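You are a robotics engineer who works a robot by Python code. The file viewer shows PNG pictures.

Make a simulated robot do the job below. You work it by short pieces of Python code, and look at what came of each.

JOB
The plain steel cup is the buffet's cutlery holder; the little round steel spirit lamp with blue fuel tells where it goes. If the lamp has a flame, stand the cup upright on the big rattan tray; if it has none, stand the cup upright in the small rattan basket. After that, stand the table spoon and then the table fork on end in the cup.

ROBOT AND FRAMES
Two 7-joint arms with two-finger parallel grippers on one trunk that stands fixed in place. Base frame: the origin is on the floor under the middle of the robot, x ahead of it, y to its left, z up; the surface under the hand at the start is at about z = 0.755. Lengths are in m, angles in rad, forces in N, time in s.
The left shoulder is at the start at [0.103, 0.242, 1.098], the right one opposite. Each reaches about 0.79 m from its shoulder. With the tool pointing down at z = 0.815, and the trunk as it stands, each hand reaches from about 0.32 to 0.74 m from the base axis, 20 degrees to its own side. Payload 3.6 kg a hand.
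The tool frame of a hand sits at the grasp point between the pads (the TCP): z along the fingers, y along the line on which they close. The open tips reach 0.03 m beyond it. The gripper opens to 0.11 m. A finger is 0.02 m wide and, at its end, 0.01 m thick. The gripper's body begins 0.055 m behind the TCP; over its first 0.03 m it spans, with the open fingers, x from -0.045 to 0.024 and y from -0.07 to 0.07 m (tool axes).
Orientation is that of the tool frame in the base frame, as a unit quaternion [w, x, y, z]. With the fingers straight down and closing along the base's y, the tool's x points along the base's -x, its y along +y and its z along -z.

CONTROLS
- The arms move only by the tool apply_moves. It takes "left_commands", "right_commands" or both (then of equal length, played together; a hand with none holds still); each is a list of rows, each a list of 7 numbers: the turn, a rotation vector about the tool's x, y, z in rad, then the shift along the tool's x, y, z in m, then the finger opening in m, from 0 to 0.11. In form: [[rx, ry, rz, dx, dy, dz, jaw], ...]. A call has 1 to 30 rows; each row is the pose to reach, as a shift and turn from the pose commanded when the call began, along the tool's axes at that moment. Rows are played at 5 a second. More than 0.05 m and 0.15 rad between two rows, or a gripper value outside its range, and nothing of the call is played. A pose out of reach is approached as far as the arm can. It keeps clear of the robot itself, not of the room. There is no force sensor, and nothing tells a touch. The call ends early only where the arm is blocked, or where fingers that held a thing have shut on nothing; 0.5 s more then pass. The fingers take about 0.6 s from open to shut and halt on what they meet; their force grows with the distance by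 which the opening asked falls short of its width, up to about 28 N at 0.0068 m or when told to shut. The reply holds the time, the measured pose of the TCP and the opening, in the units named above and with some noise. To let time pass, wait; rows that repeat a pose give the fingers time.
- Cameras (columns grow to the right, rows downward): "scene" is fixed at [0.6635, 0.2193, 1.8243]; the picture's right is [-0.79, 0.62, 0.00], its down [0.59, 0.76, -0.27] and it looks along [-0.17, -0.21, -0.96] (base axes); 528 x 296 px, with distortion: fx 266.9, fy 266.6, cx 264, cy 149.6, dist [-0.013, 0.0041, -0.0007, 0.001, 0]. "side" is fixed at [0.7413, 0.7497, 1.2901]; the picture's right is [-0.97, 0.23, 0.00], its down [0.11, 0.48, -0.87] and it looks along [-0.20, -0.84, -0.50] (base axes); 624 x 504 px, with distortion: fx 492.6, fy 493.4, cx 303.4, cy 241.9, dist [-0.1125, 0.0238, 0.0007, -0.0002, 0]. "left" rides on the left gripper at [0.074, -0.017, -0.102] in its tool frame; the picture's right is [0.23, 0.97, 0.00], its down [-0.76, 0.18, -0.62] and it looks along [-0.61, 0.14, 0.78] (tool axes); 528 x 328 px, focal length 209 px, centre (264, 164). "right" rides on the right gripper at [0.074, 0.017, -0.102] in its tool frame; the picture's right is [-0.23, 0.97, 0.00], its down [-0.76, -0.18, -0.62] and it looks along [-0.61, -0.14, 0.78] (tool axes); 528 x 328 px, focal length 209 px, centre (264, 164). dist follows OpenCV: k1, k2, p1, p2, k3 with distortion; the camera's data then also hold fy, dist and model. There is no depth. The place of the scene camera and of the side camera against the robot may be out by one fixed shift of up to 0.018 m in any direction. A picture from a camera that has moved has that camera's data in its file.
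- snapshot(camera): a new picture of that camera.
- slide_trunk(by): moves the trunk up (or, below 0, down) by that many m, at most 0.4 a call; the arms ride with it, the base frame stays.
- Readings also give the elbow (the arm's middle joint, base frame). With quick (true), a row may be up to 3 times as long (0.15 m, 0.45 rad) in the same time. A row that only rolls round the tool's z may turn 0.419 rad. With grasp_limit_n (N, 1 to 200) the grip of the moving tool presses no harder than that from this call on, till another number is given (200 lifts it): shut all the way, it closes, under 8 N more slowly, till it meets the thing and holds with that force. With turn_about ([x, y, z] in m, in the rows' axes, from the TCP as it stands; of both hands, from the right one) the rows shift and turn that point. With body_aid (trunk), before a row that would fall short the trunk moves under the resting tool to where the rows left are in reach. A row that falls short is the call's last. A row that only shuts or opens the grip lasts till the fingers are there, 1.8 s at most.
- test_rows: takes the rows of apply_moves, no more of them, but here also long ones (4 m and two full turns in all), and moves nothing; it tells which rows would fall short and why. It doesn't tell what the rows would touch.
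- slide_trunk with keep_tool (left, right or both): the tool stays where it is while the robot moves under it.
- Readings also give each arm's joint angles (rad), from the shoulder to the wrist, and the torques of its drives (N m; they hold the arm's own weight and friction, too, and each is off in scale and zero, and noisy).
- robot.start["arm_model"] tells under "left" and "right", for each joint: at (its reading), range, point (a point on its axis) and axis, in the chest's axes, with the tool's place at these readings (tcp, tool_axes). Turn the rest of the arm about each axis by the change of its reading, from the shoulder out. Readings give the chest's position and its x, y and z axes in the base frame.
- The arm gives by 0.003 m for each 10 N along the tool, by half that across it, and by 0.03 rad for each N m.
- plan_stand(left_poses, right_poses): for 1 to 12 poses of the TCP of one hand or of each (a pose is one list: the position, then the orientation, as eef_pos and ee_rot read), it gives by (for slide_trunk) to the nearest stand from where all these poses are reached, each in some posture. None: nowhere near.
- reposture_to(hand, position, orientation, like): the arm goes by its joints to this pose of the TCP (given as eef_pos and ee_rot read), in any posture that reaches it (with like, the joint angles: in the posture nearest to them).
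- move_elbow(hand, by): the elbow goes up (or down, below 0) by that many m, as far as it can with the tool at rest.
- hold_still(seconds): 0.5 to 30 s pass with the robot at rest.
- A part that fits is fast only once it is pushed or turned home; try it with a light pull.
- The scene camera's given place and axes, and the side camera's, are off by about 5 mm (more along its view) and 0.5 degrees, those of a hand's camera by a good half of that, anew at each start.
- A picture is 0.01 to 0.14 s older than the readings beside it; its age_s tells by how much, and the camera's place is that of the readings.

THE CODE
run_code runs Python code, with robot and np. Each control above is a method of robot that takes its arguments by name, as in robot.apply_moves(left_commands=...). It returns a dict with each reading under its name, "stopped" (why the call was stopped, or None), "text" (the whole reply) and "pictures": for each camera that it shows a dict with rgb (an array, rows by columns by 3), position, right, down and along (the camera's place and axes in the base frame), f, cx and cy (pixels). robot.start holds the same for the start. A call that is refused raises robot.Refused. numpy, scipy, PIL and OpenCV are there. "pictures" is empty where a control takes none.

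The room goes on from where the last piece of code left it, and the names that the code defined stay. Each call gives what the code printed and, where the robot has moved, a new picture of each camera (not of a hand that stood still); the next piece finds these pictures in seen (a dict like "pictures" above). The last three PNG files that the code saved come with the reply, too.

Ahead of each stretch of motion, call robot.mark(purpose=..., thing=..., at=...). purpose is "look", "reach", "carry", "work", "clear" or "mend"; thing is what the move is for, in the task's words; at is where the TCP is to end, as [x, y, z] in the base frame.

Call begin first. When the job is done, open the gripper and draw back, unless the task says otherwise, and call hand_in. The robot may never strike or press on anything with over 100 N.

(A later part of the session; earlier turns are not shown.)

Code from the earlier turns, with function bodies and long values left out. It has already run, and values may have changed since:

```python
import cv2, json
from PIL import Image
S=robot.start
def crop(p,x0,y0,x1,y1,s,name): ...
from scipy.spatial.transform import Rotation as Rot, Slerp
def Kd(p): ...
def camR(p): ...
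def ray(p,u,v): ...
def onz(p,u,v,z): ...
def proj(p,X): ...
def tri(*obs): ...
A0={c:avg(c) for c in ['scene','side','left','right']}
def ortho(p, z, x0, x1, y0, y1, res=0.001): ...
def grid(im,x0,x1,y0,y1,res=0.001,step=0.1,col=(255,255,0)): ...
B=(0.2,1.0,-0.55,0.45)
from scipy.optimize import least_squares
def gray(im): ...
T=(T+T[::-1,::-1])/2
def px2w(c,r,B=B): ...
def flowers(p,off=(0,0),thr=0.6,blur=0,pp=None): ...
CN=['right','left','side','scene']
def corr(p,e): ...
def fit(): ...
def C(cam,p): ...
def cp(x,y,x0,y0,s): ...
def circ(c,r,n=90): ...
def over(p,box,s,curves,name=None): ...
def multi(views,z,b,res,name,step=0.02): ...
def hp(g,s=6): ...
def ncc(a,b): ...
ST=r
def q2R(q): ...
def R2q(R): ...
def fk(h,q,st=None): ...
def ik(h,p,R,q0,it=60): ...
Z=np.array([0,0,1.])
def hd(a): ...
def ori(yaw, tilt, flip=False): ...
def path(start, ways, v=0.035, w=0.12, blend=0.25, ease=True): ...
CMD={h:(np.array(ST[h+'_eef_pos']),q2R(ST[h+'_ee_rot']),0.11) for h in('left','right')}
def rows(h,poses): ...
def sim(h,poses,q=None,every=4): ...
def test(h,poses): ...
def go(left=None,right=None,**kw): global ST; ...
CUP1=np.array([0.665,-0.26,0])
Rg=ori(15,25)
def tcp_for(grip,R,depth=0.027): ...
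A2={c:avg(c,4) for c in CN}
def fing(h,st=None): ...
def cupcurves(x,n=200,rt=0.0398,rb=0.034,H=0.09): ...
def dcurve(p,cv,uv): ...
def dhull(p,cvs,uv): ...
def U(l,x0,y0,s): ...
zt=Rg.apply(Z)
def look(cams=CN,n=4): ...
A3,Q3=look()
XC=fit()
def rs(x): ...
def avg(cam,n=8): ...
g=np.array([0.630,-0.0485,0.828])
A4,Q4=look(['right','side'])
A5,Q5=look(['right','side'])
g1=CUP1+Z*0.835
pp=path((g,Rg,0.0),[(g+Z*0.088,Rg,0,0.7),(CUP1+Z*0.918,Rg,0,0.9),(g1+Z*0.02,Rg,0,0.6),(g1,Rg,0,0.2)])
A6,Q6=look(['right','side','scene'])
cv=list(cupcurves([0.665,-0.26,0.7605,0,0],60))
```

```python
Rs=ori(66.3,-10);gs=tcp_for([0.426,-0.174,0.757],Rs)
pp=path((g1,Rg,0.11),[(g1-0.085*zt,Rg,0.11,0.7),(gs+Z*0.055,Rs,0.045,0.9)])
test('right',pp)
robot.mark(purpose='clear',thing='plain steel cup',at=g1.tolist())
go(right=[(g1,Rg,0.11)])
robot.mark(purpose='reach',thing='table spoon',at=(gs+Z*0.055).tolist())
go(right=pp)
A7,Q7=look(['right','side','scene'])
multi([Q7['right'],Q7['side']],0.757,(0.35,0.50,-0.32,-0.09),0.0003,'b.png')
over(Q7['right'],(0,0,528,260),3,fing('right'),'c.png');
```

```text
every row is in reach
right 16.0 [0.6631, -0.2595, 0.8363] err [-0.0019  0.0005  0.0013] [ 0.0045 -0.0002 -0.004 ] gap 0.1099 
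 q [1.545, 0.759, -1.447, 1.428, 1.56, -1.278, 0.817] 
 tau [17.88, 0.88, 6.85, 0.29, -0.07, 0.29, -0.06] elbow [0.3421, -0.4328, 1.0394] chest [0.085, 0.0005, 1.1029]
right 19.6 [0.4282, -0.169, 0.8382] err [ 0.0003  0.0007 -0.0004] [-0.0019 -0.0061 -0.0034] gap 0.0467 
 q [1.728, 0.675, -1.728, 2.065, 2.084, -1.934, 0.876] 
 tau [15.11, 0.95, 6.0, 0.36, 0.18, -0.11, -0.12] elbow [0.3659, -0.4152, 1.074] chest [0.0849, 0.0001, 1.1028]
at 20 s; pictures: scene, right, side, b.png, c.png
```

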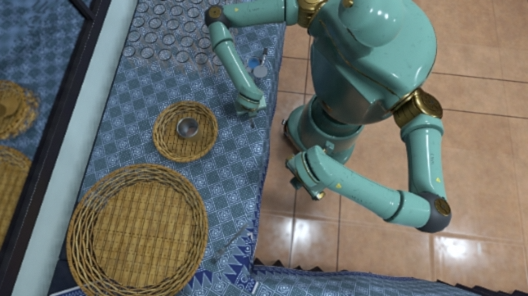

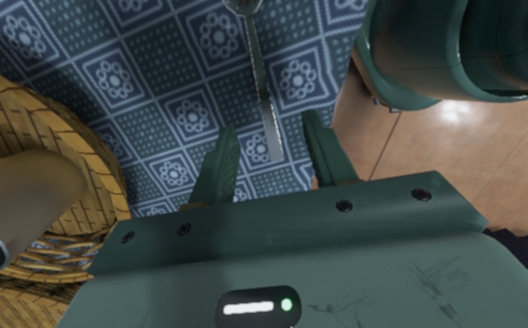

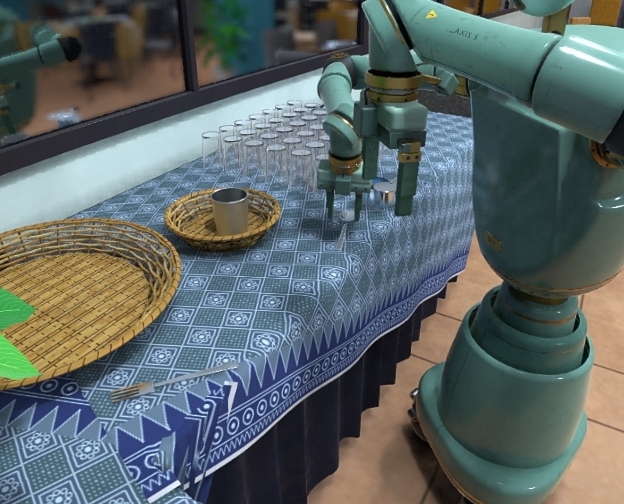

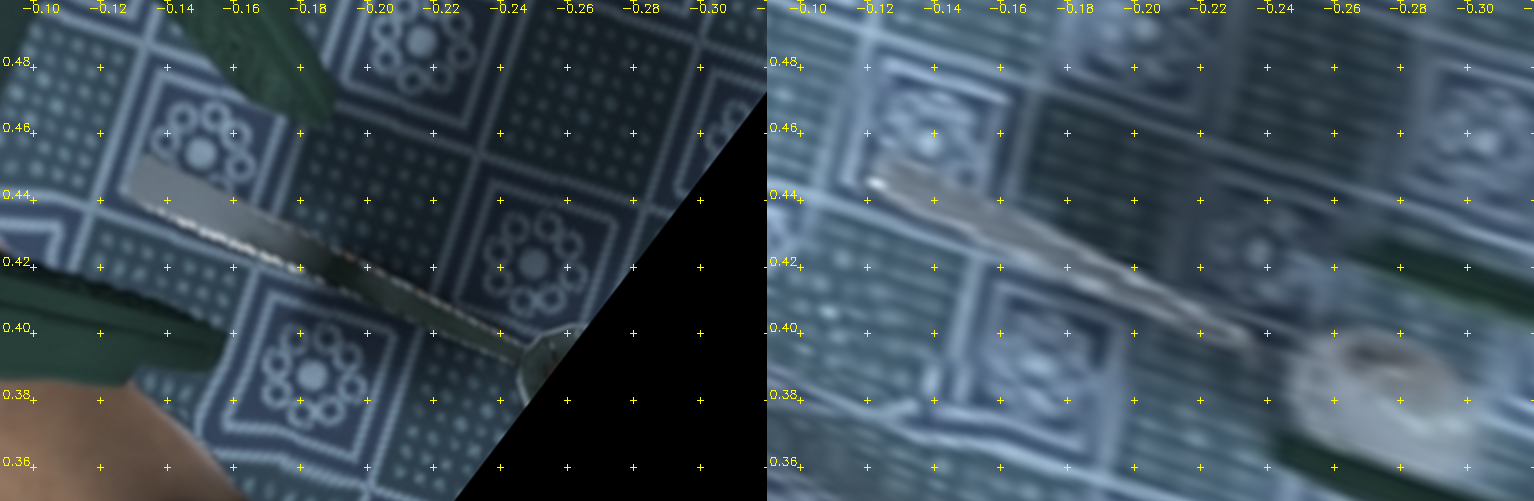

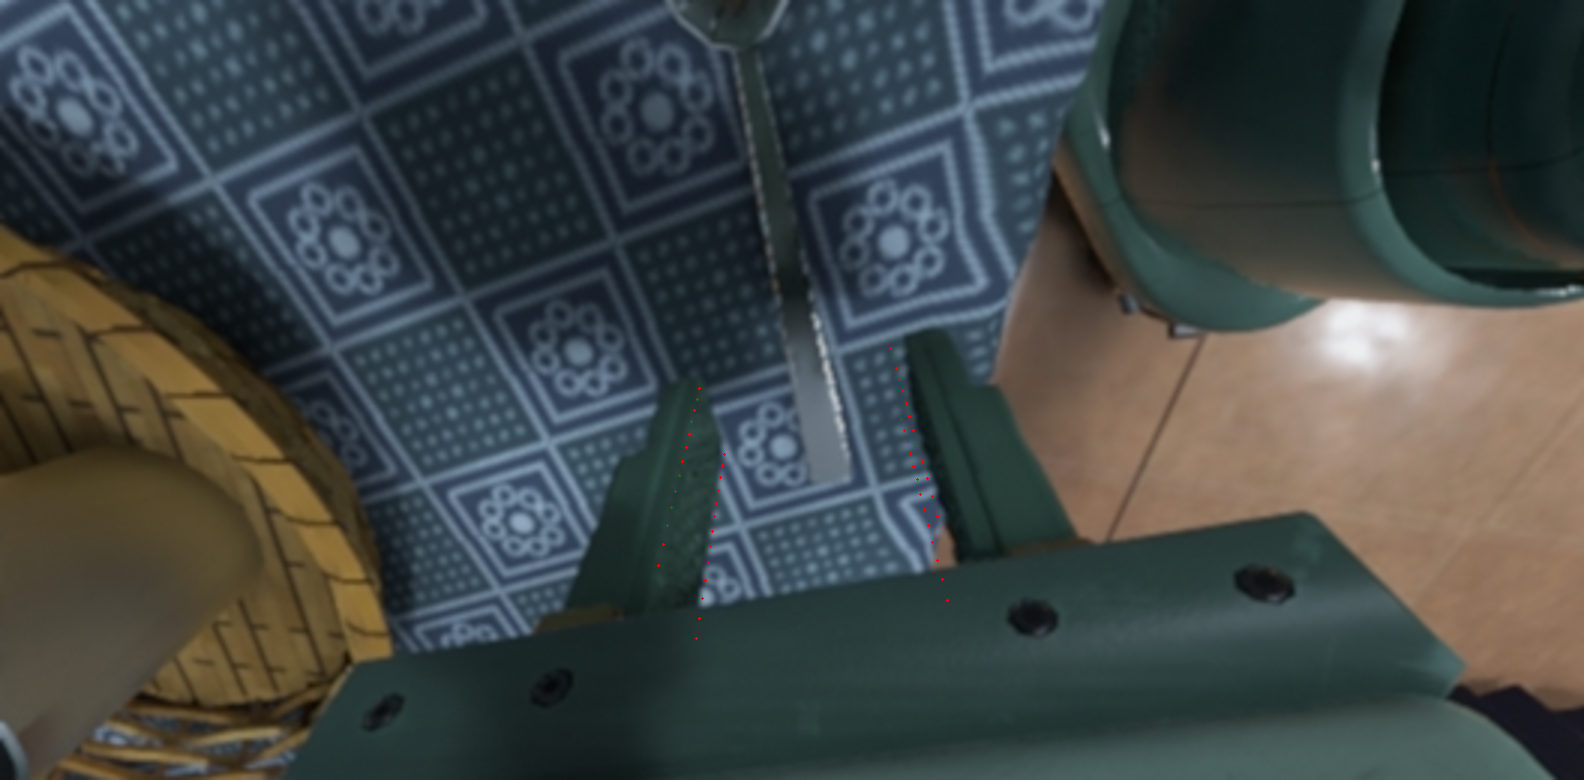

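```python
def flowers2(cam,p,z0,thr=0.7,blur=0,emin=0.07):
    q=C(cam,p);o=gray(ortho(q,z0,*B));valid=cv2.erode((o>0).astype(np.uint8),np.ones((43,43),np.uint8))
    o=hp(cv2.GaussianBlur(np.log(o+10),(0,0),0.8),6);t=hp(np.log((cv2.GaussianBlur(T,(0,0),blur) if blur else T)+10),6)[10:-10,10:-10]
    M=cv2.matchTemplate(o,t,cv2.TM_CCOEFF_NORMED);out=[]
    for i in range(-9,9):
        for j in range(-9,9):
            w=XC[:2]+i*XC[2:4]+j*XC[4:6]
            if (w-np.array([0.47,0.0]))@np.array([0.707,-0.707])<emin: continue
            r=int(round((B[1]-w[0])*1000))-20;c=int(round((B[3]-w[1])*1000))-20
            if r<9 or c<9 or r>M.shape[0]-10 or c>M.shape[1]-10 or not valid[r+20,c+20]: continue
            m=M[r-8:r+9,c-8:c+9];a,b=np.unravel_index(m.argmax(),m.shape)
            if m.max()<thr or a in(0,16) or b in (0,16): continue
            da=0.5*(m[a-1,b]-m[a+1,b])/(m[a-1,b]-2*m[a,b]+m[a+1,b]);db=0.5*(m[a,b-1]-m[a,b+1])/(m[a,b-1]-2*m[a,b]+m[a,b+1])
            W=px2w(c-8+b+db+20,r-8+a+da+20);out.append((i,j,*proj(q,[W[0],W[1],z0])[0],m.max()))
    return np.array(out)
PICS=[('right',A['right']) for A in(A0,A2,A3,A4,A5,A6,A7)]+[('left',A0['left']),('side',A0['side']),('side',A7['side'])]
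OBS=[(c,p,flowers2(c,p,XC[6])) for c,p in PICS]+[('scene',A0['scene'],flowers(A0['scene'],(0.01,0.005),0.65,1.5))]
XC=fit()
for c,p,F in OBS[:7]:
    if len(F):
        q=C(c,p);print([(int(f[0]),int(f[1]),*(1000*(onz(q,f[2],f[3],XC[6])[:2]-(XC[:2]+f[0]*XC[2:4]+f[1]*XC[4:6]))).round(1).tolist()) for f in F])
Image.fromarray(np.vstack([np.hstack([over(A7['right'],(200,105,260,165),10,fing('right')),over(A7['right'],(280,95,340,155),10,fing('right'))]),np.hstack([over(A0['right'],(160,115,220,175),10,fing('right',S)),over(A0['right'],(330,85,390,145),10,fing('right',S))])])).save('a.png')
```

```text
right 16 0.21 0.76
right 4 0.84 1.05
right 6 0.46 0.86
right 2 0.48 0.73
right 2 0.8 1.23
right 3 0.28 0.39
right 3 0.09 0.15
left 7 0.09 0.17
side 14 0.05 0.15
side 16 0.05 0.15
scene 19 0.07 0.18
[ 0.5232 -0.1128 -0.0666 -0.034   0.0339 -0.0668  0.7571] [0.0005 0.0005 0.0001 0.0001 0.0001 0.0001 0.0011]
[[-0.0024  0.0045 -0.0037  0.0032  0.0014 -0.0005]
 [ 0.0013  0.0036 -0.0004 -0.0017 -0.0004 -0.0025]
 [ 0.0055 -0.0107 -0.0028  0.0028  0.0029  0.004 ]
 [ 0.0072 -0.0069 -0.0004  0.0045 -0.004  -0.0008]]
[(-5, -1, 0.4, -0.5), (-4, -1, 0.4, -0.3), (-2, 0, 0.2, -0.0), (-1, 0, 0.2, -0.1), (0, 0, 0.3, 0.0), (0, 1, 0.2, -0.2), (1, 1, -0.0, -0.0), (1, 2, 0.1, -0.2), (1, 3, -0.1, -0.4), (1, 4, -0.1, -0.3), (1, 5, -0.3, -0.3), (2, 2, -0.1, -0.3), (2, 3, -0.1, -0.3), (2, 4, -0.1, -0.4), (2, 5, -0.3, -0.4), (3, 4, -0.9, 1.9)]
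[(-4, -1, -2.9, -1.6), (-4, 0, -3.3, -1.1), (-3, -1, -1.7, -1.1), (-2, -1, -0.9, -0.7)]
[(-5, -1, 0.5, 0.4), (-4, -1, 0.9, 0.7), (-4, 0, 0.9, 0.4), (-3, -1, 0.9, 0.7), (-2, -1, 0.8, 0.8), (-1, 1, 0.9, -0.3)]
[(-2, -1, -0.3, 0.1), (-1, 1, -0.3, 0.7)]
[(-2, -1, 0.6, 0.5), (-1, 1, 1.0, -1.0)]
[(-5, -1, -1.1, -1.2), (-4, 0, -0.5, 0.1), (-3, 0, 0.4, 0.9)]
[(0, 1, 0.0, -0.1), (1, 1, -0.1, 0.0), (1, 2, 0.1, -0.1)]
at 20 s; pictures: a.png
```

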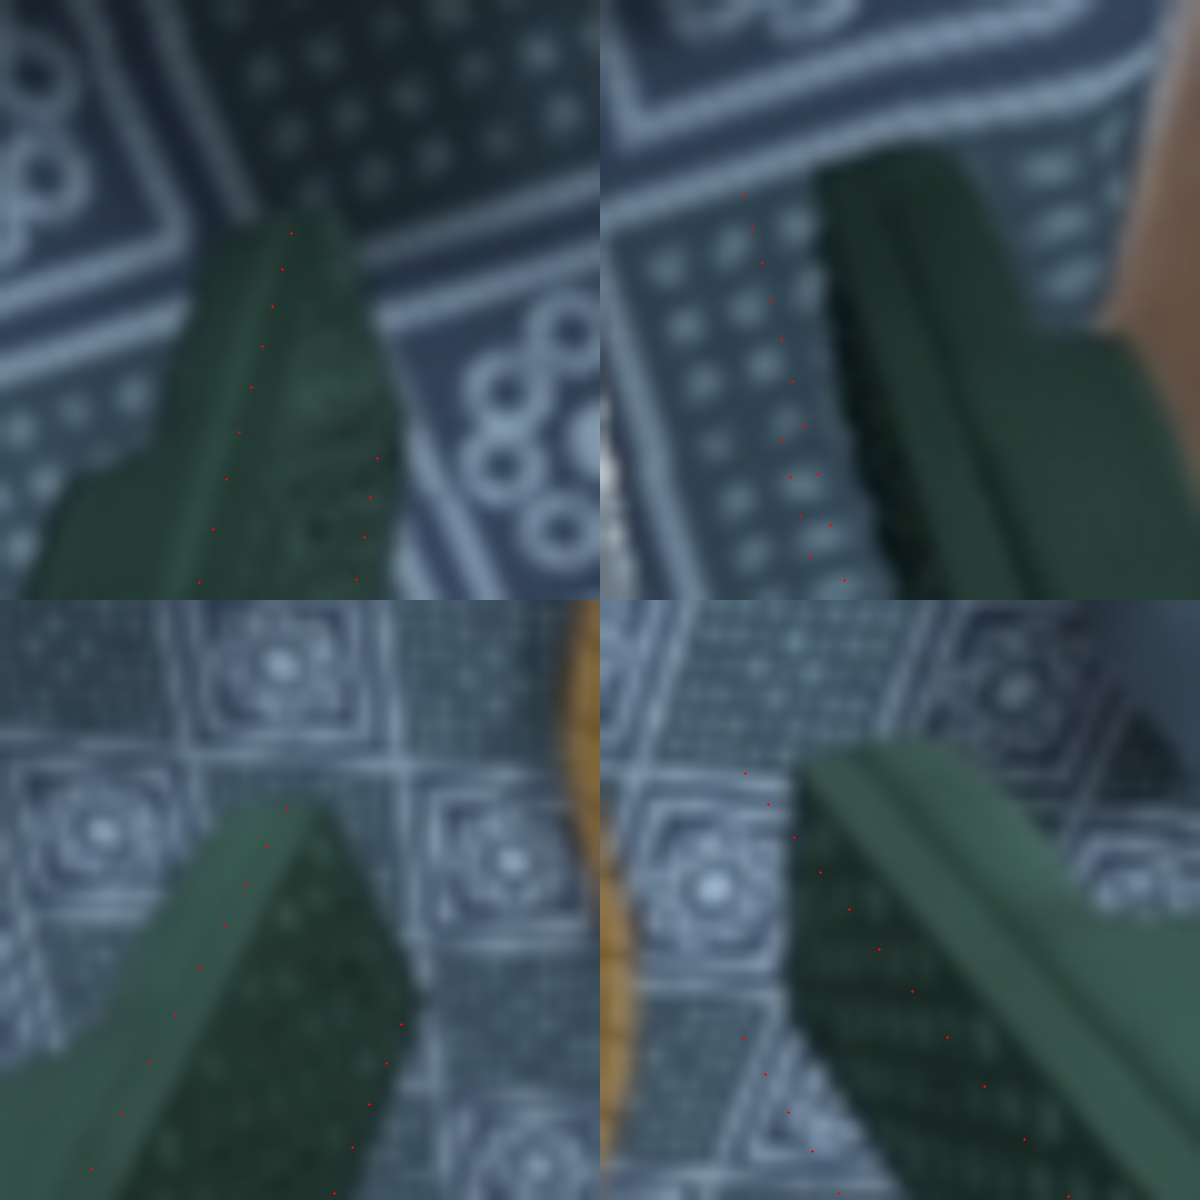

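```python
ST7=ST
def tip(st,h,x,s,z=0.03): return np.array(st[h+'_eef_pos'])+q2R(st[h+'_ee_rot']).apply([x,s*st[h+'_finger_gap']/2,z])
def toolcam(h,p,st):
    R=q2R(st[h+'_ee_rot']);q=dict(p);q['position']=R.inv().apply(p['position']-np.array(st[h+'_eef_pos']))
    for k in('right','down','along'): q[k]=R.inv().apply(p[k])
    return q
for h,p,st in(('right',A0['right'],S),('right',A7['right'],ST7),('left',A0['left'],S)):
    q=toolcam(h,p,st);print(q['position'],q['right'],q['along'])
TC={}
for h,s_ in(('right',1),('left',-1)):
    r_=np.array([-0.2275*s_,0.9738,0]);a_=np.array([-0.6075,-0.142*s_,0.7815]);TC[h]=dict(A0[h],position=np.array([0.074,0.017*s_,-0.1015]),right=r_,along=a_,down=np.cross(a_,r_))
FE=[('right',.11,.01,-1,cp(320,190,160,115,10)),('right',.11,-.01,-1,cp(420,395,160,115,10)),('right',.11,.01,1,cp(197,157,330,85,10)),('right',.11,-.01,1,cp(190,400,330,85,10)),
('right',.0467,.01,-1,cp(332,210,200,105,10)),('right',.0467,-.01,-1,cp(403,420,200,105,10)),('right',.0467,.01,1,cp(215,172,280,95,10))]
PE={}
def fit():
    H=[k for k,o in enumerate(OBS) if o[0] in('left','right')]
    def res(x,rep=False):
        r=[]
        for k,(cam,p,F) in enumerate(OBS):
            q=corr(p,x[7+6*CN.index(cam):][:6])
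            if k in H:
                e=x[34+6*H.index(k):][:6];q=corr(q,e);r.append(e/np.array([.0006]*3+[.002]*3));PE[id(p)]=e
            if not len(F): continue
            W=x[0:2]+F[:,:1]*x[2:4]+F[:,1:2]*x[4:6]
            d=proj(q,np.c_[W,np.full(len(W),x[6])])-F[:,2:4]
            if rep: print(cam,len(F),np.sqrt((d**2).mean()).round(2),PE.get(id(p)))
            r.append(d.ravel()/0.2)
        for cam,gp,xx,s_,uv in FE:
            d=proj(corr(TC[cam],x[7+6*CN.index(cam):][:6]),[xx+np.sign(xx)*x[31],s_*(gp/2+x[32]),0.03+x[33]])[0]-uv
            if rep: print('f',d.round(1),end=' ')
            r.append(d/0.7)
        r.append(x[31:34]/0.0006)
        for k,cam in enumerate(CN):
            r.append(x[7+6*k:][:6]/(np.array([.003]*3+[.005]*3) if k<2 else np.array([.012]*3+[.009]*3)))
        r.append([(x[6]-0.755)/0.008])
        return np.concatenate(r)
    x0=np.r_[XC[:31],np.zeros(3+6*len(H))]
    s=least_squares(res,x0,loss='soft_l1',f_scale=2,x_scale=0.005);res(s.x,True)
    sd=np.sqrt(np.diag(np.linalg.inv(s.jac.T@s.jac)))
    print('\n',s.x[:7],sd[:7]);print(s.x[7:31].reshape(4,6),s.x[31:34])
    return s.x
def C(cam,p):
    q=corr(p,XC[7+6*CN.index(cam):][:6])
    return corr(q,PE[id(p)]) if id(p) in PE else q
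OBS=[(c,p,flowers2(c,p,XC[6],thr=0.6,emin=0.06)) for c,p in PICS]+[OBS[-1]]
XC=fit()
Q7={c:C(c,A7[c]) for c in A7};Q={c:C(c,A0[c]) for c in A0}
print('handle end',tri((Q7['right'],*cp(830,477,0,0,3)),(Q['side'],*cp(228,877,310,140,8))))
print('neck/bowl',tri((Q7['right'],*cp(745,48,0,0,3)),(Q['side'],*cp(288,648,310,140,8))))
print('tip',tri((Q['scene'],*cp(400,532,200,30,9)),(Q['side'],*cp(310,562,310,140,8))))
multi([Q7['right'],Q['side']],0.759,(0.35,0.50,-0.32,-0.09),0.0003,'b.png')
over(Q7['side'],(315,170,385,260),10,fing('right'),'c.png');
```

```text
[ 0.0739  0.0163 -0.1014] [-0.2287  0.9734 -0.0011] [-0.6081 -0.142   0.781 ]
[ 0.0754  0.0173 -0.1021] [-0.2264  0.974  -0.0024] [-0.6092 -0.1396  0.7806]
[ 0.0745 -0.0167 -0.1003] [ 0.2262  0.9742 -0.0007] [-0.6068  0.1415  0.7822]
right 19 0.18 [ 0.0005  0.0002 -0.0002  0.0004  0.0005 -0.0007]
right 5 0.03 [ 0.0003  0.0005  0.     -0.0015  0.0013  0.0005]
right 6 0.05 [-0.0004 -0.0007 -0.0002  0.0012  0.0001 -0.0003]
right 3 0.05 [-0.0002  0.0005 -0.0005 -0.0006 -0.0002 -0.0006]
right 3 0.19 [ 0.0001 -0.0007  0.0005  0.0005  0.0005  0.0005]
right 4 0.04 [-0.0003  0.     -0.0005 -0.0006 -0.0012 -0.0003]
right 5 0.11 [-0.0004 -0.      0.0003  0.0007 -0.001   0.0003]
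left 10 0.05 [ 0.0001  0.0001  0.0001  0.0001 -0.0004 -0.0003]
side 26 0.06 None
side 28 0.07 None
scene 19 0.05 None
f [0.1 0.5] f [ 0.3 -0.2] f [-0.3  0.5] f [-0.2  0.7] f [-0.2 -0.2] f [ 0.3 -0.2] f [ 0.1 -0.9] 
 [ 0.5243 -0.1139 -0.0668 -0.0341  0.0342 -0.0669  0.7546] [0.0007 0.0004 0.0001 0.0001 0.0001 0.0001 0.0009]
[[-0.0034  0.002  -0.0019 -0.0023  0.0014 -0.0017]
 [ 0.0016  0.0043  0.0021  0.0004 -0.0023 -0.0018]
 [ 0.0056 -0.0099 -0.0039  0.0018  0.0013  0.0041]
 [ 0.0084 -0.0101 -0.0005  0.0012 -0.0063 -0.0022]] [-0.0007  0.0013 -0.0001]
handle end (array([ 0.4505, -0.1292,  0.7567]), [0.0, 0.0])
neck/bowl (array([ 0.3966, -0.2441,  0.7623]), [0.0005, 0.0005])
tip (array([ 0.3712, -0.2989,  0.7621]), [0.0012, 0.0012])
at 20 s; pictures: b.png, c.png
```

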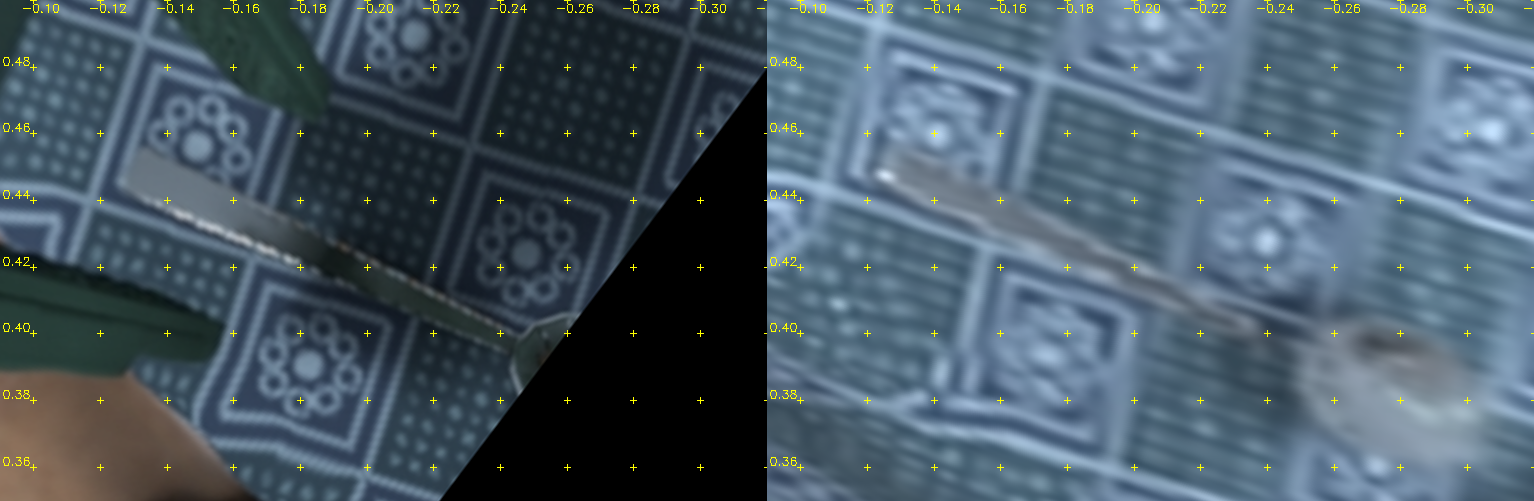

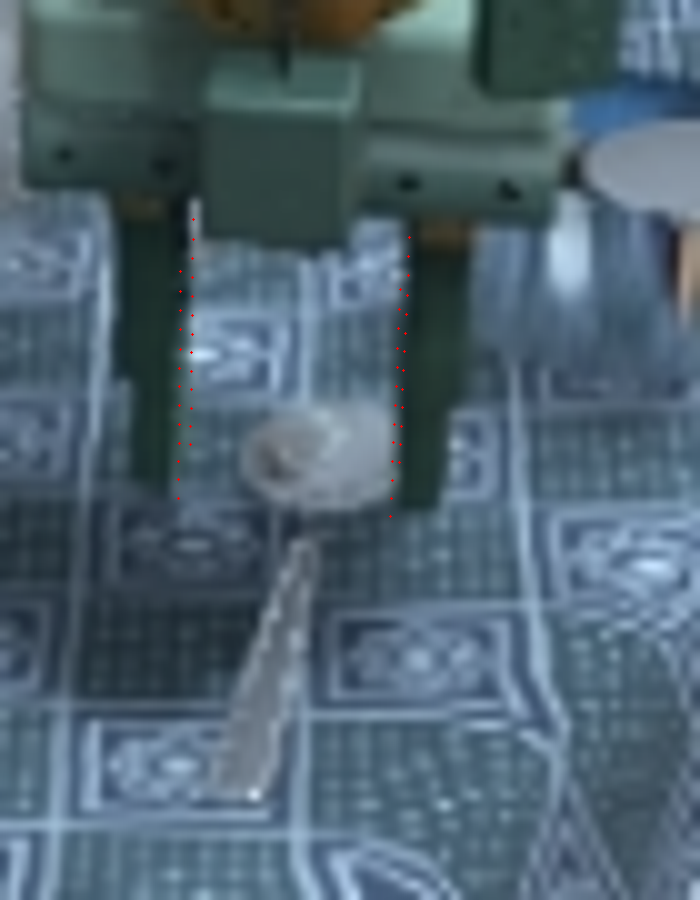

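```python
Rs=ori(64.9,-10);gs=np.array([0.4314,-0.170,0.7860])
robot.mark(purpose='reach',thing='table spoon',at=gs.tolist())
go(right=path(CMD['right'],[(gs+Z*0.015,Rs,0.036,0.5),(gs,Rs,0.036,0.2)]))
A8,Q8=look(['right','side'])
SP=np.array([[0.4505,-0.1292,0.7567],[0.3966,-0.2441,0.7623],[0.3712,-0.2989,0.7625]])
def line(P,n=20): return np.vstack([np.linspace(a,b,n) for a,b in zip(P,P[1:])])
over(Q8['right'],(130,0,400,220),4,fing('right')+[line(SP)],'a.png');over(Q8['side'],(310,190,380,270),10,fing('right')+[line(SP)],'c.png');
```

```text
right 21.3 [0.4306, -0.1683, 0.7862] err [-0.0008  0.0017  0.0002] [-0.0035  0.0014  0.0032] gap 0.0356 
 q [1.599, 0.653, -1.745, 1.981, 1.932, -1.866, 0.826] 
 tau [14.53, 0.49, 5.32, 0.16, -0.03, 0.0, -0.11] elbow [0.3611, -0.4075, 1.0368] chest [0.0847, 0.0001, 1.1028]
at 21 s; pictures: scene, right, side, a.png, c.png
```

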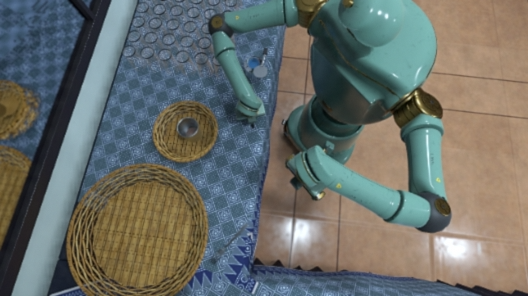

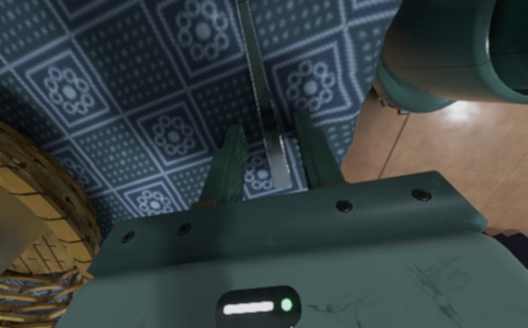

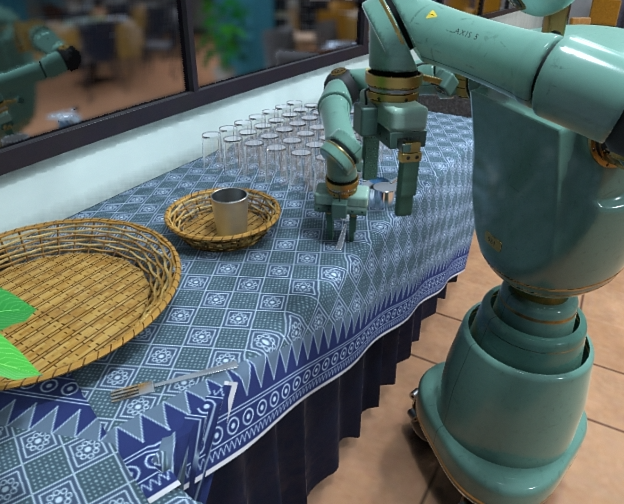

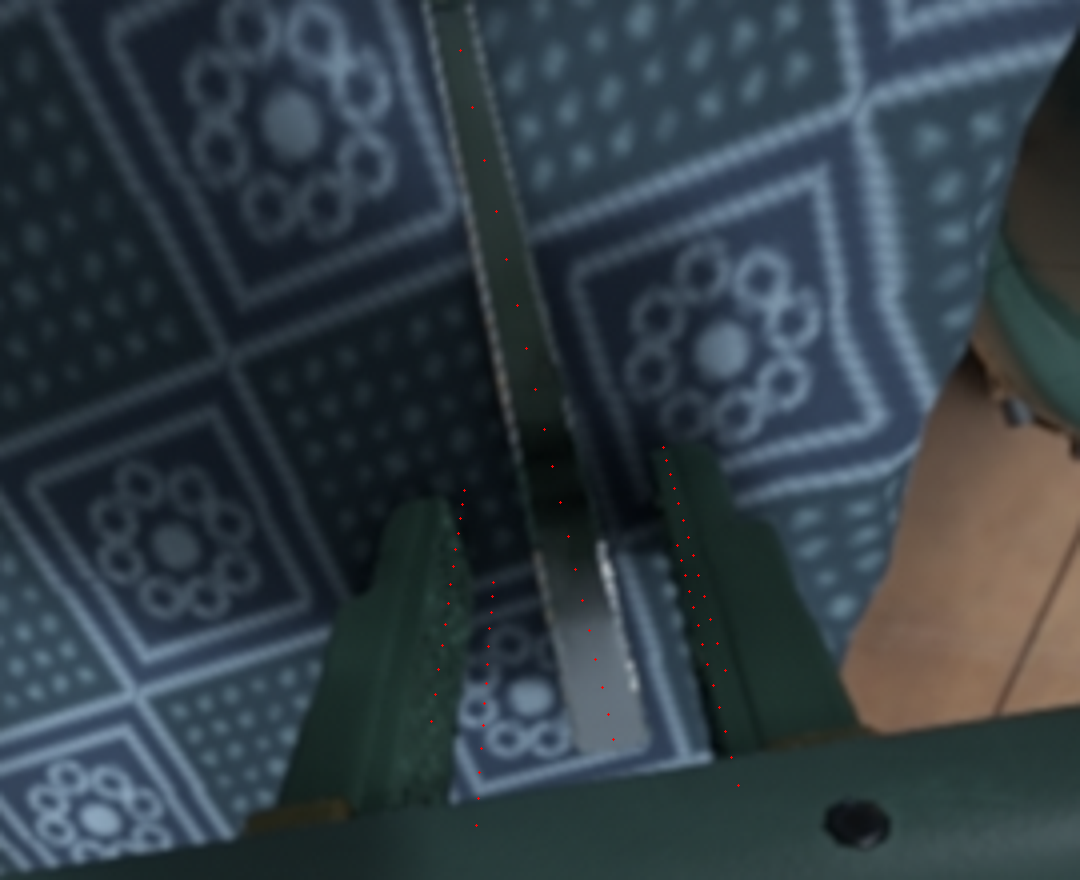

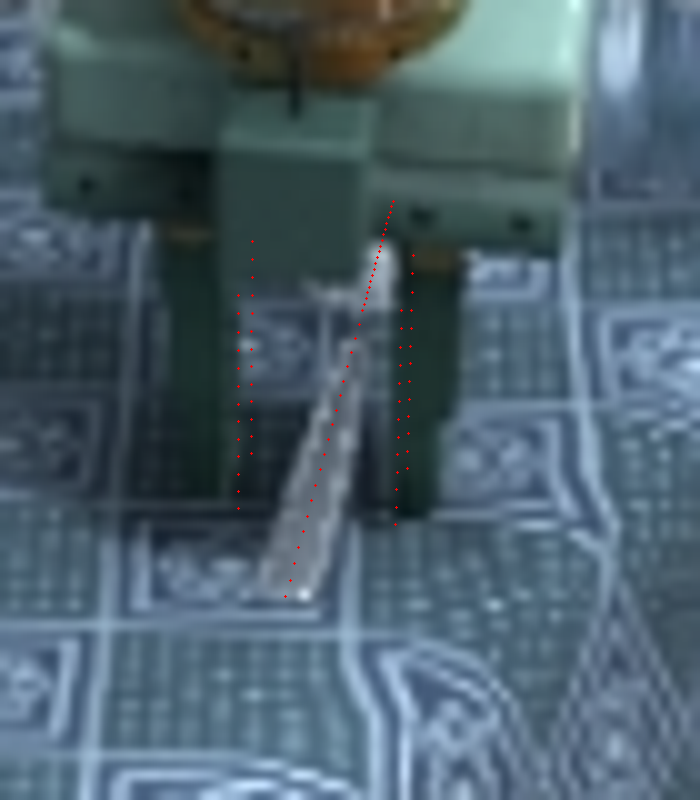

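```python
go(right=[(gs,Rs,0.0)],grasp_limit_n=200)
A9,Q9=look(['right','side','scene'])
over(Q9['right'],(130,0,400,220),3,[line(SP)],'c.png')
multi([Q9['side'],Q9['scene']],0.852,(0.60,0.73,-0.325,-0.195),0.00025,'a.png')
SPT=q2R(ST['right_ee_rot']).inv().apply(SP-np.array(ST['right_eef_pos']));print(SPT);SPT[:,1]=0
CUP=np.array([0.667,-0.2615,0]);Ri=ori(-12,66.8)
def at_tip(P,R,tl): return np.array(P)-R.apply(tl)
pre=at_tip(CUP+Z*0.885,Ri,SPT[2])
pp=path((gs,Rs,0),[(gs+Z*0.06,Rs,0,0.5),(pre,Ri,0,0.9)])
for x in pp: print(x[0],x[0]+x[1].apply(SPT[2]))
fin=at_tip(CUP+0.012*hd(-12)+Z*0.766,Ri,SPT[2])
sim('right',pp+path(pp[-1],[(fin,Ri,0)]));test('right',pp+path(pp[-1],[(fin,Ri,0)]))
```

```text
right 21.8 [0.4304, -0.1687, 0.7866] err [-0.001   0.0013  0.0006] [ 0.0043 -0.0031  0.005 ] gap 0.0119 
 q [1.597, 0.66, -1.742, 1.99, 1.923, -1.861, 0.824] 
 tau [13.73, 0.24, 5.25, 0.82, 0.19, 0.19, 0.0] elbow [0.3596, -0.406, 1.0383] chest [0.0846, 0.0001, 1.1029]
[[-0.0487 -0.0016  0.022 ]
 [ 0.0773 -0.0009  0.0379]
 [ 0.1369 -0.0009  0.0479]]
[ 0.4314 -0.17    0.7904] [ 0.3707 -0.2996  0.7671]
[ 0.4314 -0.17    0.8025] [ 0.3707 -0.2996  0.7791]
[ 0.4314 -0.17    0.8194] [ 0.3707 -0.2996  0.796 ]
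[ 0.4323 -0.1703  0.8359] [ 0.3712 -0.2997  0.812 ]
[ 0.4389 -0.1729  0.8499] [ 0.3748 -0.2998  0.8216]
[ 0.4515 -0.1777  0.8611] [ 0.3824 -0.2997  0.8243]
[ 0.4656 -0.1831  0.8716] [ 0.3918 -0.299   0.8252]
[ 0.4798 -0.1884  0.8822] [ 0.4025 -0.2976  0.8261]
[ 0.4939 -0.1938  0.8928] [ 0.4142 -0.2956  0.827 ]
[ 0.508  -0.1992  0.9033] [ 0.4272 -0.2933  0.828 ]
[ 0.5221 -0.2046  0.9139] [ 0.4414 -0.2905  0.8293]
[ 0.5362 -0.21    0.9244] [ 0.4568 -0.2874  0.831 ]
[ 0.5503 -0.2153  0.935 ] [ 0.4734 -0.2842  0.8331]
[ 0.5644 -0.2207  0.9456] [ 0.4911 -0.2808  0.8357]
[ 0.5785 -0.2261  0.9561] [ 0.51   -0.2774  0.839 ]
[ 0.5926 -0.2315  0.9667] [ 0.5299 -0.2742  0.843 ]
[ 0.6067 -0.2368  0.9772] [ 0.5509 -0.2711  0.8478]
[ 0.6208 -0.2422  0.9878] [ 0.5728 -0.2683  0.8534]
[ 0.6349 -0.2476  0.9984] [ 0.5955 -0.2658  0.86  ]
[ 0.649  -0.253   1.0089] [ 0.619  -0.2638  0.8674]
[ 0.663  -0.2583  1.0194] [ 0.643  -0.2623  0.8758]
[ 0.6731 -0.2622  1.027 ] [ 0.6605 -0.2617  0.8825]
[ 0.6767 -0.2636  1.0297] [ 0.667  -0.2615  0.885 ]
3 [ 0.432 -0.17   0.836] [ 1.72  0.68 -1.73  2.04  2.08 -1.92  0.87] e0.0000 dq0.05 el [ 0.36 -0.41  1.07] wr [ 0.45 -0.14  1.02]
7 [ 0.48  -0.188  0.882] [ 1.77  0.81 -1.62  2.09  1.92 -1.82  0.96] e0.0000 dq0.06 el [ 0.34 -0.45  1.09] wr [ 0.45 -0.18  1.07]
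11 [ 0.536 -0.21   0.924] [ 1.76  0.91 -1.53  2.09  1.65 -1.68  1.11] e0.0000 dq0.07 el [ 0.32 -0.47  1.09] wr [ 0.45 -0.21  1.1 ]
15 [ 0.593 -0.231  0.967] [ 1.74  0.94 -1.46  2.06  1.34 -1.57  1.33] e0.0000 dq0.08 el [ 0.31 -0.48  1.09] wr [ 0.46 -0.23  1.11]
19 [ 0.649 -0.253  1.009] [ 1.7   0.89 -1.42  1.96  1.01 -1.54  1.63] e0.0000 dq0.08 el [ 0.32 -0.47  1.08] wr [ 0.49 -0.23  1.11]
23 [ 0.677 -0.264  1.022] [ 1.67  0.84 -1.4   1.87  0.84 -1.54  1.79] e0.0000 dq0.02 el [ 0.33 -0.46  1.07] wr [ 0.51 -0.23  1.1 ]
27 [ 0.688 -0.266  0.918] [ 1.49  0.81 -1.49  1.76  0.55 -1.37  1.89] e0.0000 dq0.06 el [ 0.33 -0.45  1.03] wr [ 0.52 -0.23  0.99]
28 [ 0.688 -0.266  0.911] [ 1.48  0.8  -1.49  1.75  0.53 -1.36  1.9 ] e0.0000 dq0.02 el [ 0.33 -0.45  1.03] wr [ 0.52 -0.23  0.99]
every row is in reach
at 22 s; pictures: scene, right, side, c.png, a.png
```

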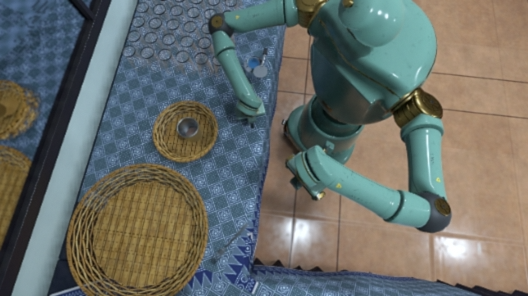

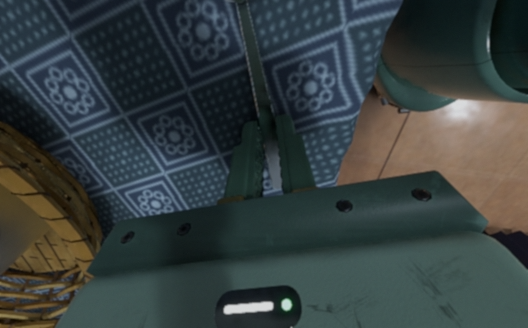

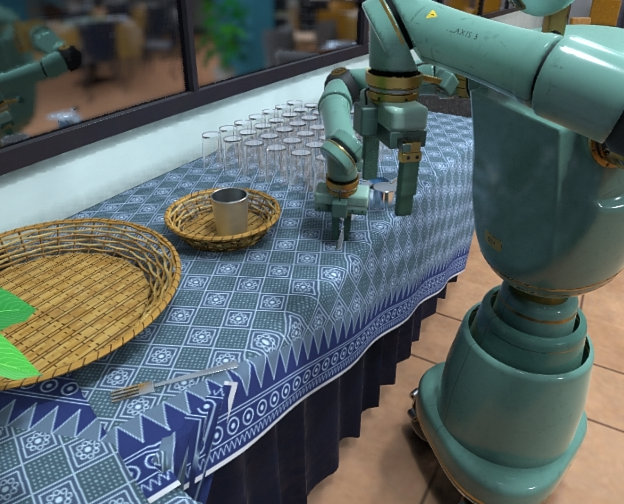

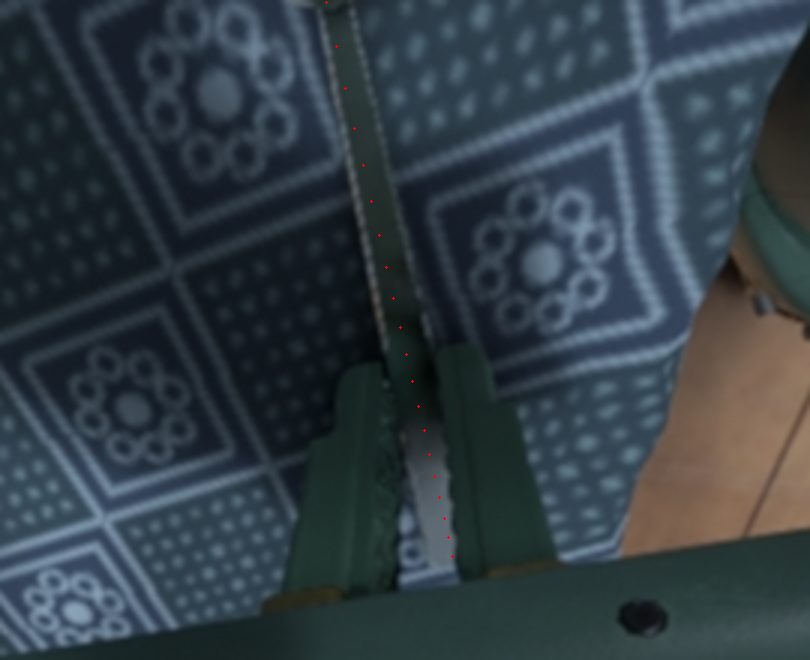

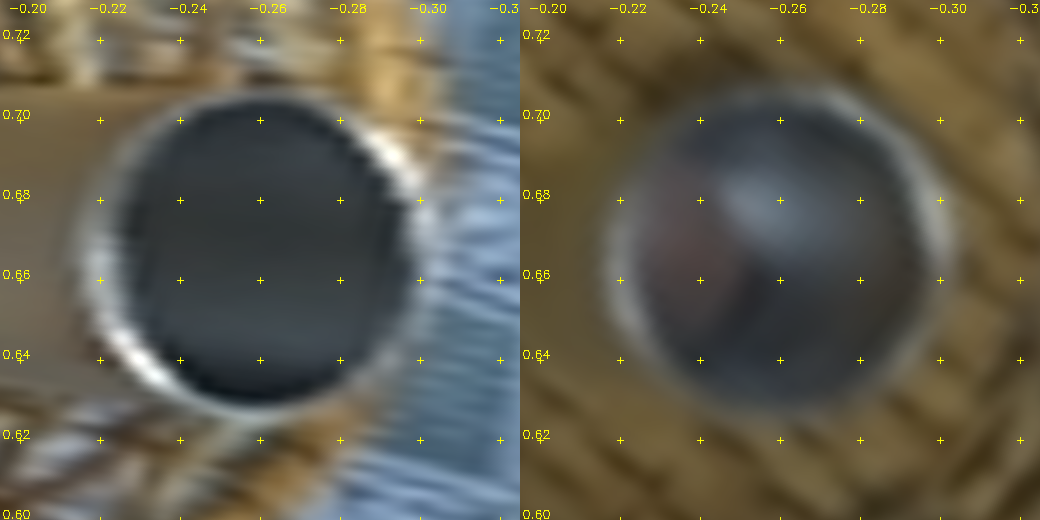

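```python
CUP=np.array([0.667,-0.2595,0]);pre=at_tip(CUP+Z*0.878,Ri,SPT[2])
robot.mark(purpose='carry',thing='table spoon',at=pre.tolist())
go(right=path((gs,Rs,0),[(gs+Z*0.06,Rs,0,0.5)]))
def inhand(h,P): return np.array(ST[h+'_eef_pos'])+q2R(ST[h+'_ee_rot']).apply(P)
A10,Q10=look(['right','side'])
over(Q10['right'],(130,0,400,220),3,[line(inhand('right',SPT))],'a.png');over(Q10['side'],(310,170,380,260),9,[line(inhand('right',SPT),6)],'c.png');
```

```text
right 23.4 [0.4304, -0.1697, 0.8469] err [-0.001   0.0003  0.0009] [0.002  0.0001 0.0031] gap 0.012 
 q [1.758, 0.675, -1.735, 2.054, 2.115, -1.932, 0.878] 
 tau [14.83, 0.96, 5.91, -0.41, 0.02, -0.06, -0.07] elbow [0.3638, -0.4165, 1.0822] chest [0.0849, 0.0001, 1.1028]
at 23 s; pictures: scene, right, side, a.png, c.png
```

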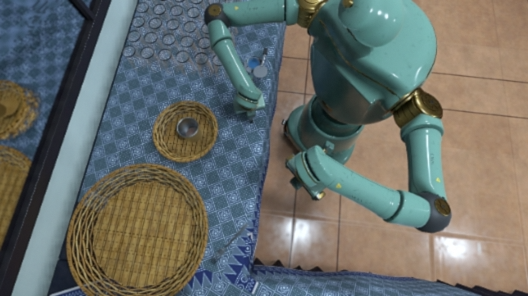

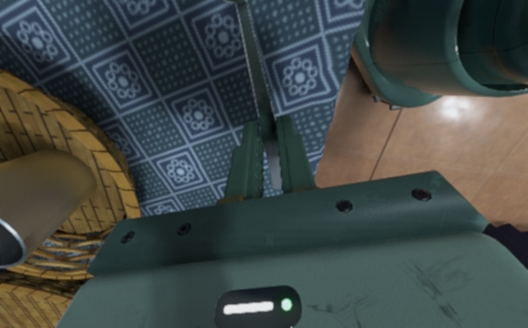

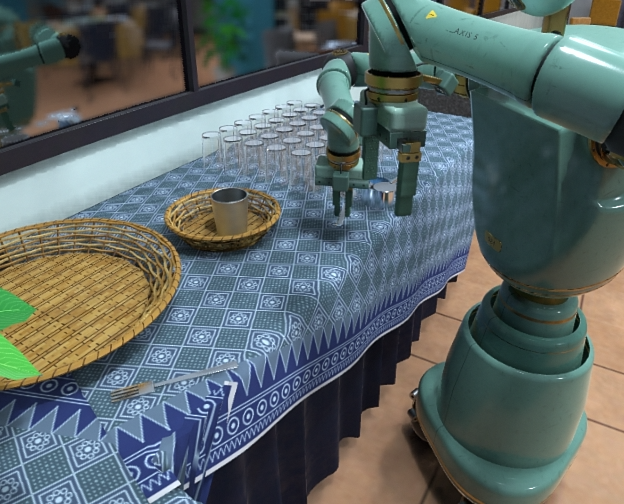

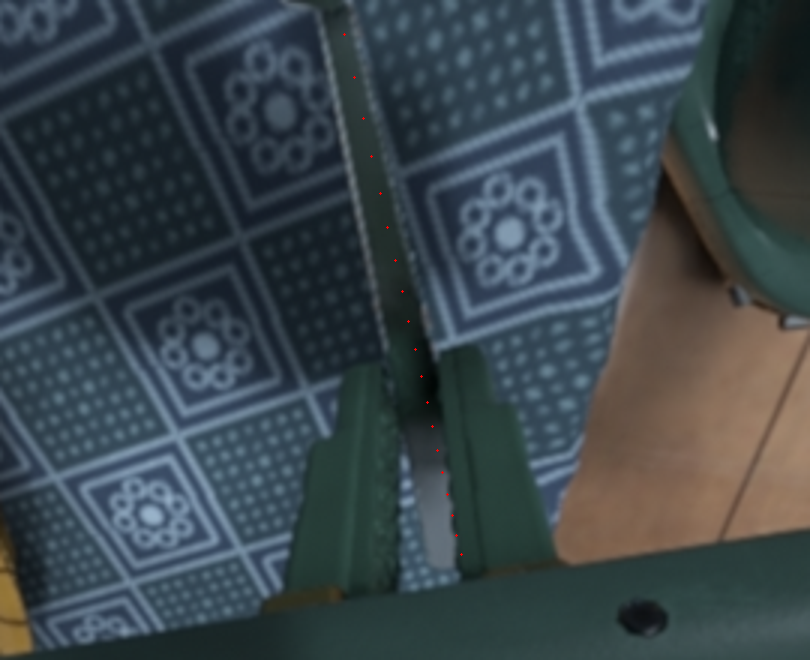

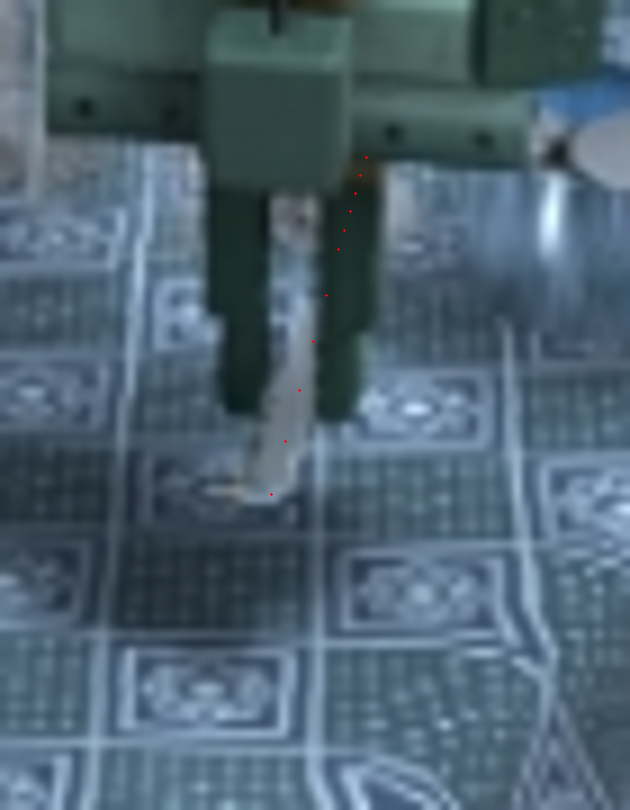

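```python
SPT[:,1]=-0.001
a=CMD['right'];f=0.82;Rm=Slerp([0,1],Rot.concatenate([Rs,Ri]))(f)
pp=path(a,[(a[0]*(1-f)+pre*f+Z*0.035,Rm,0,0.9),(pre,Ri,0,0.8)])
print(np.array([x[0]+x[1].apply(SPT[2]) for x in pp[-9:]]))
go(right=pp)
A11,Q11=look(['right','side','scene'])
rim=circ(CUP+Z*0.852,0.04,50)
cv=[line(inhand('right',SPT),6),rim]
Image.fromarray(np.hstack([over(Q11['side'],(180,80,290,220),6,cv),over(Q11['scene'],(150,85,220,155),12,cv)])).save('c.png')
over(Q11['right'],(130,0,400,220),3,[line(inhand('right',SPT))],'a.png');
```

```text
[[ 0.5191 -0.2756  0.8633]
 [ 0.5393 -0.2724  0.8696]
 [ 0.5604 -0.2693  0.8767]
 [ 0.5822 -0.2666  0.8833]
 [ 0.6036 -0.2643  0.8851]
 [ 0.6246 -0.2626  0.8825]
 [ 0.6458 -0.2613  0.8798]
 [ 0.6611 -0.2607  0.8784]
 [ 0.6668 -0.2605  0.878 ]]
right 27.8 [0.6751, -0.2627, 1.024] err [-0.0016 -0.0011  0.0013] [0.0024 0.0013 0.0022] gap 0.012 
 q [1.674, 0.845, -1.403, 1.881, 0.845, -1.55, 1.803] 
 tau [15.8, 0.48, 7.73, -0.3, -0.98, -0.28, -0.06] elbow [0.3304, -0.455, 1.0733] chest [0.0849, 0.0001, 1.1028]
at 28 s; pictures: scene, right, side, c.png, a.png
```

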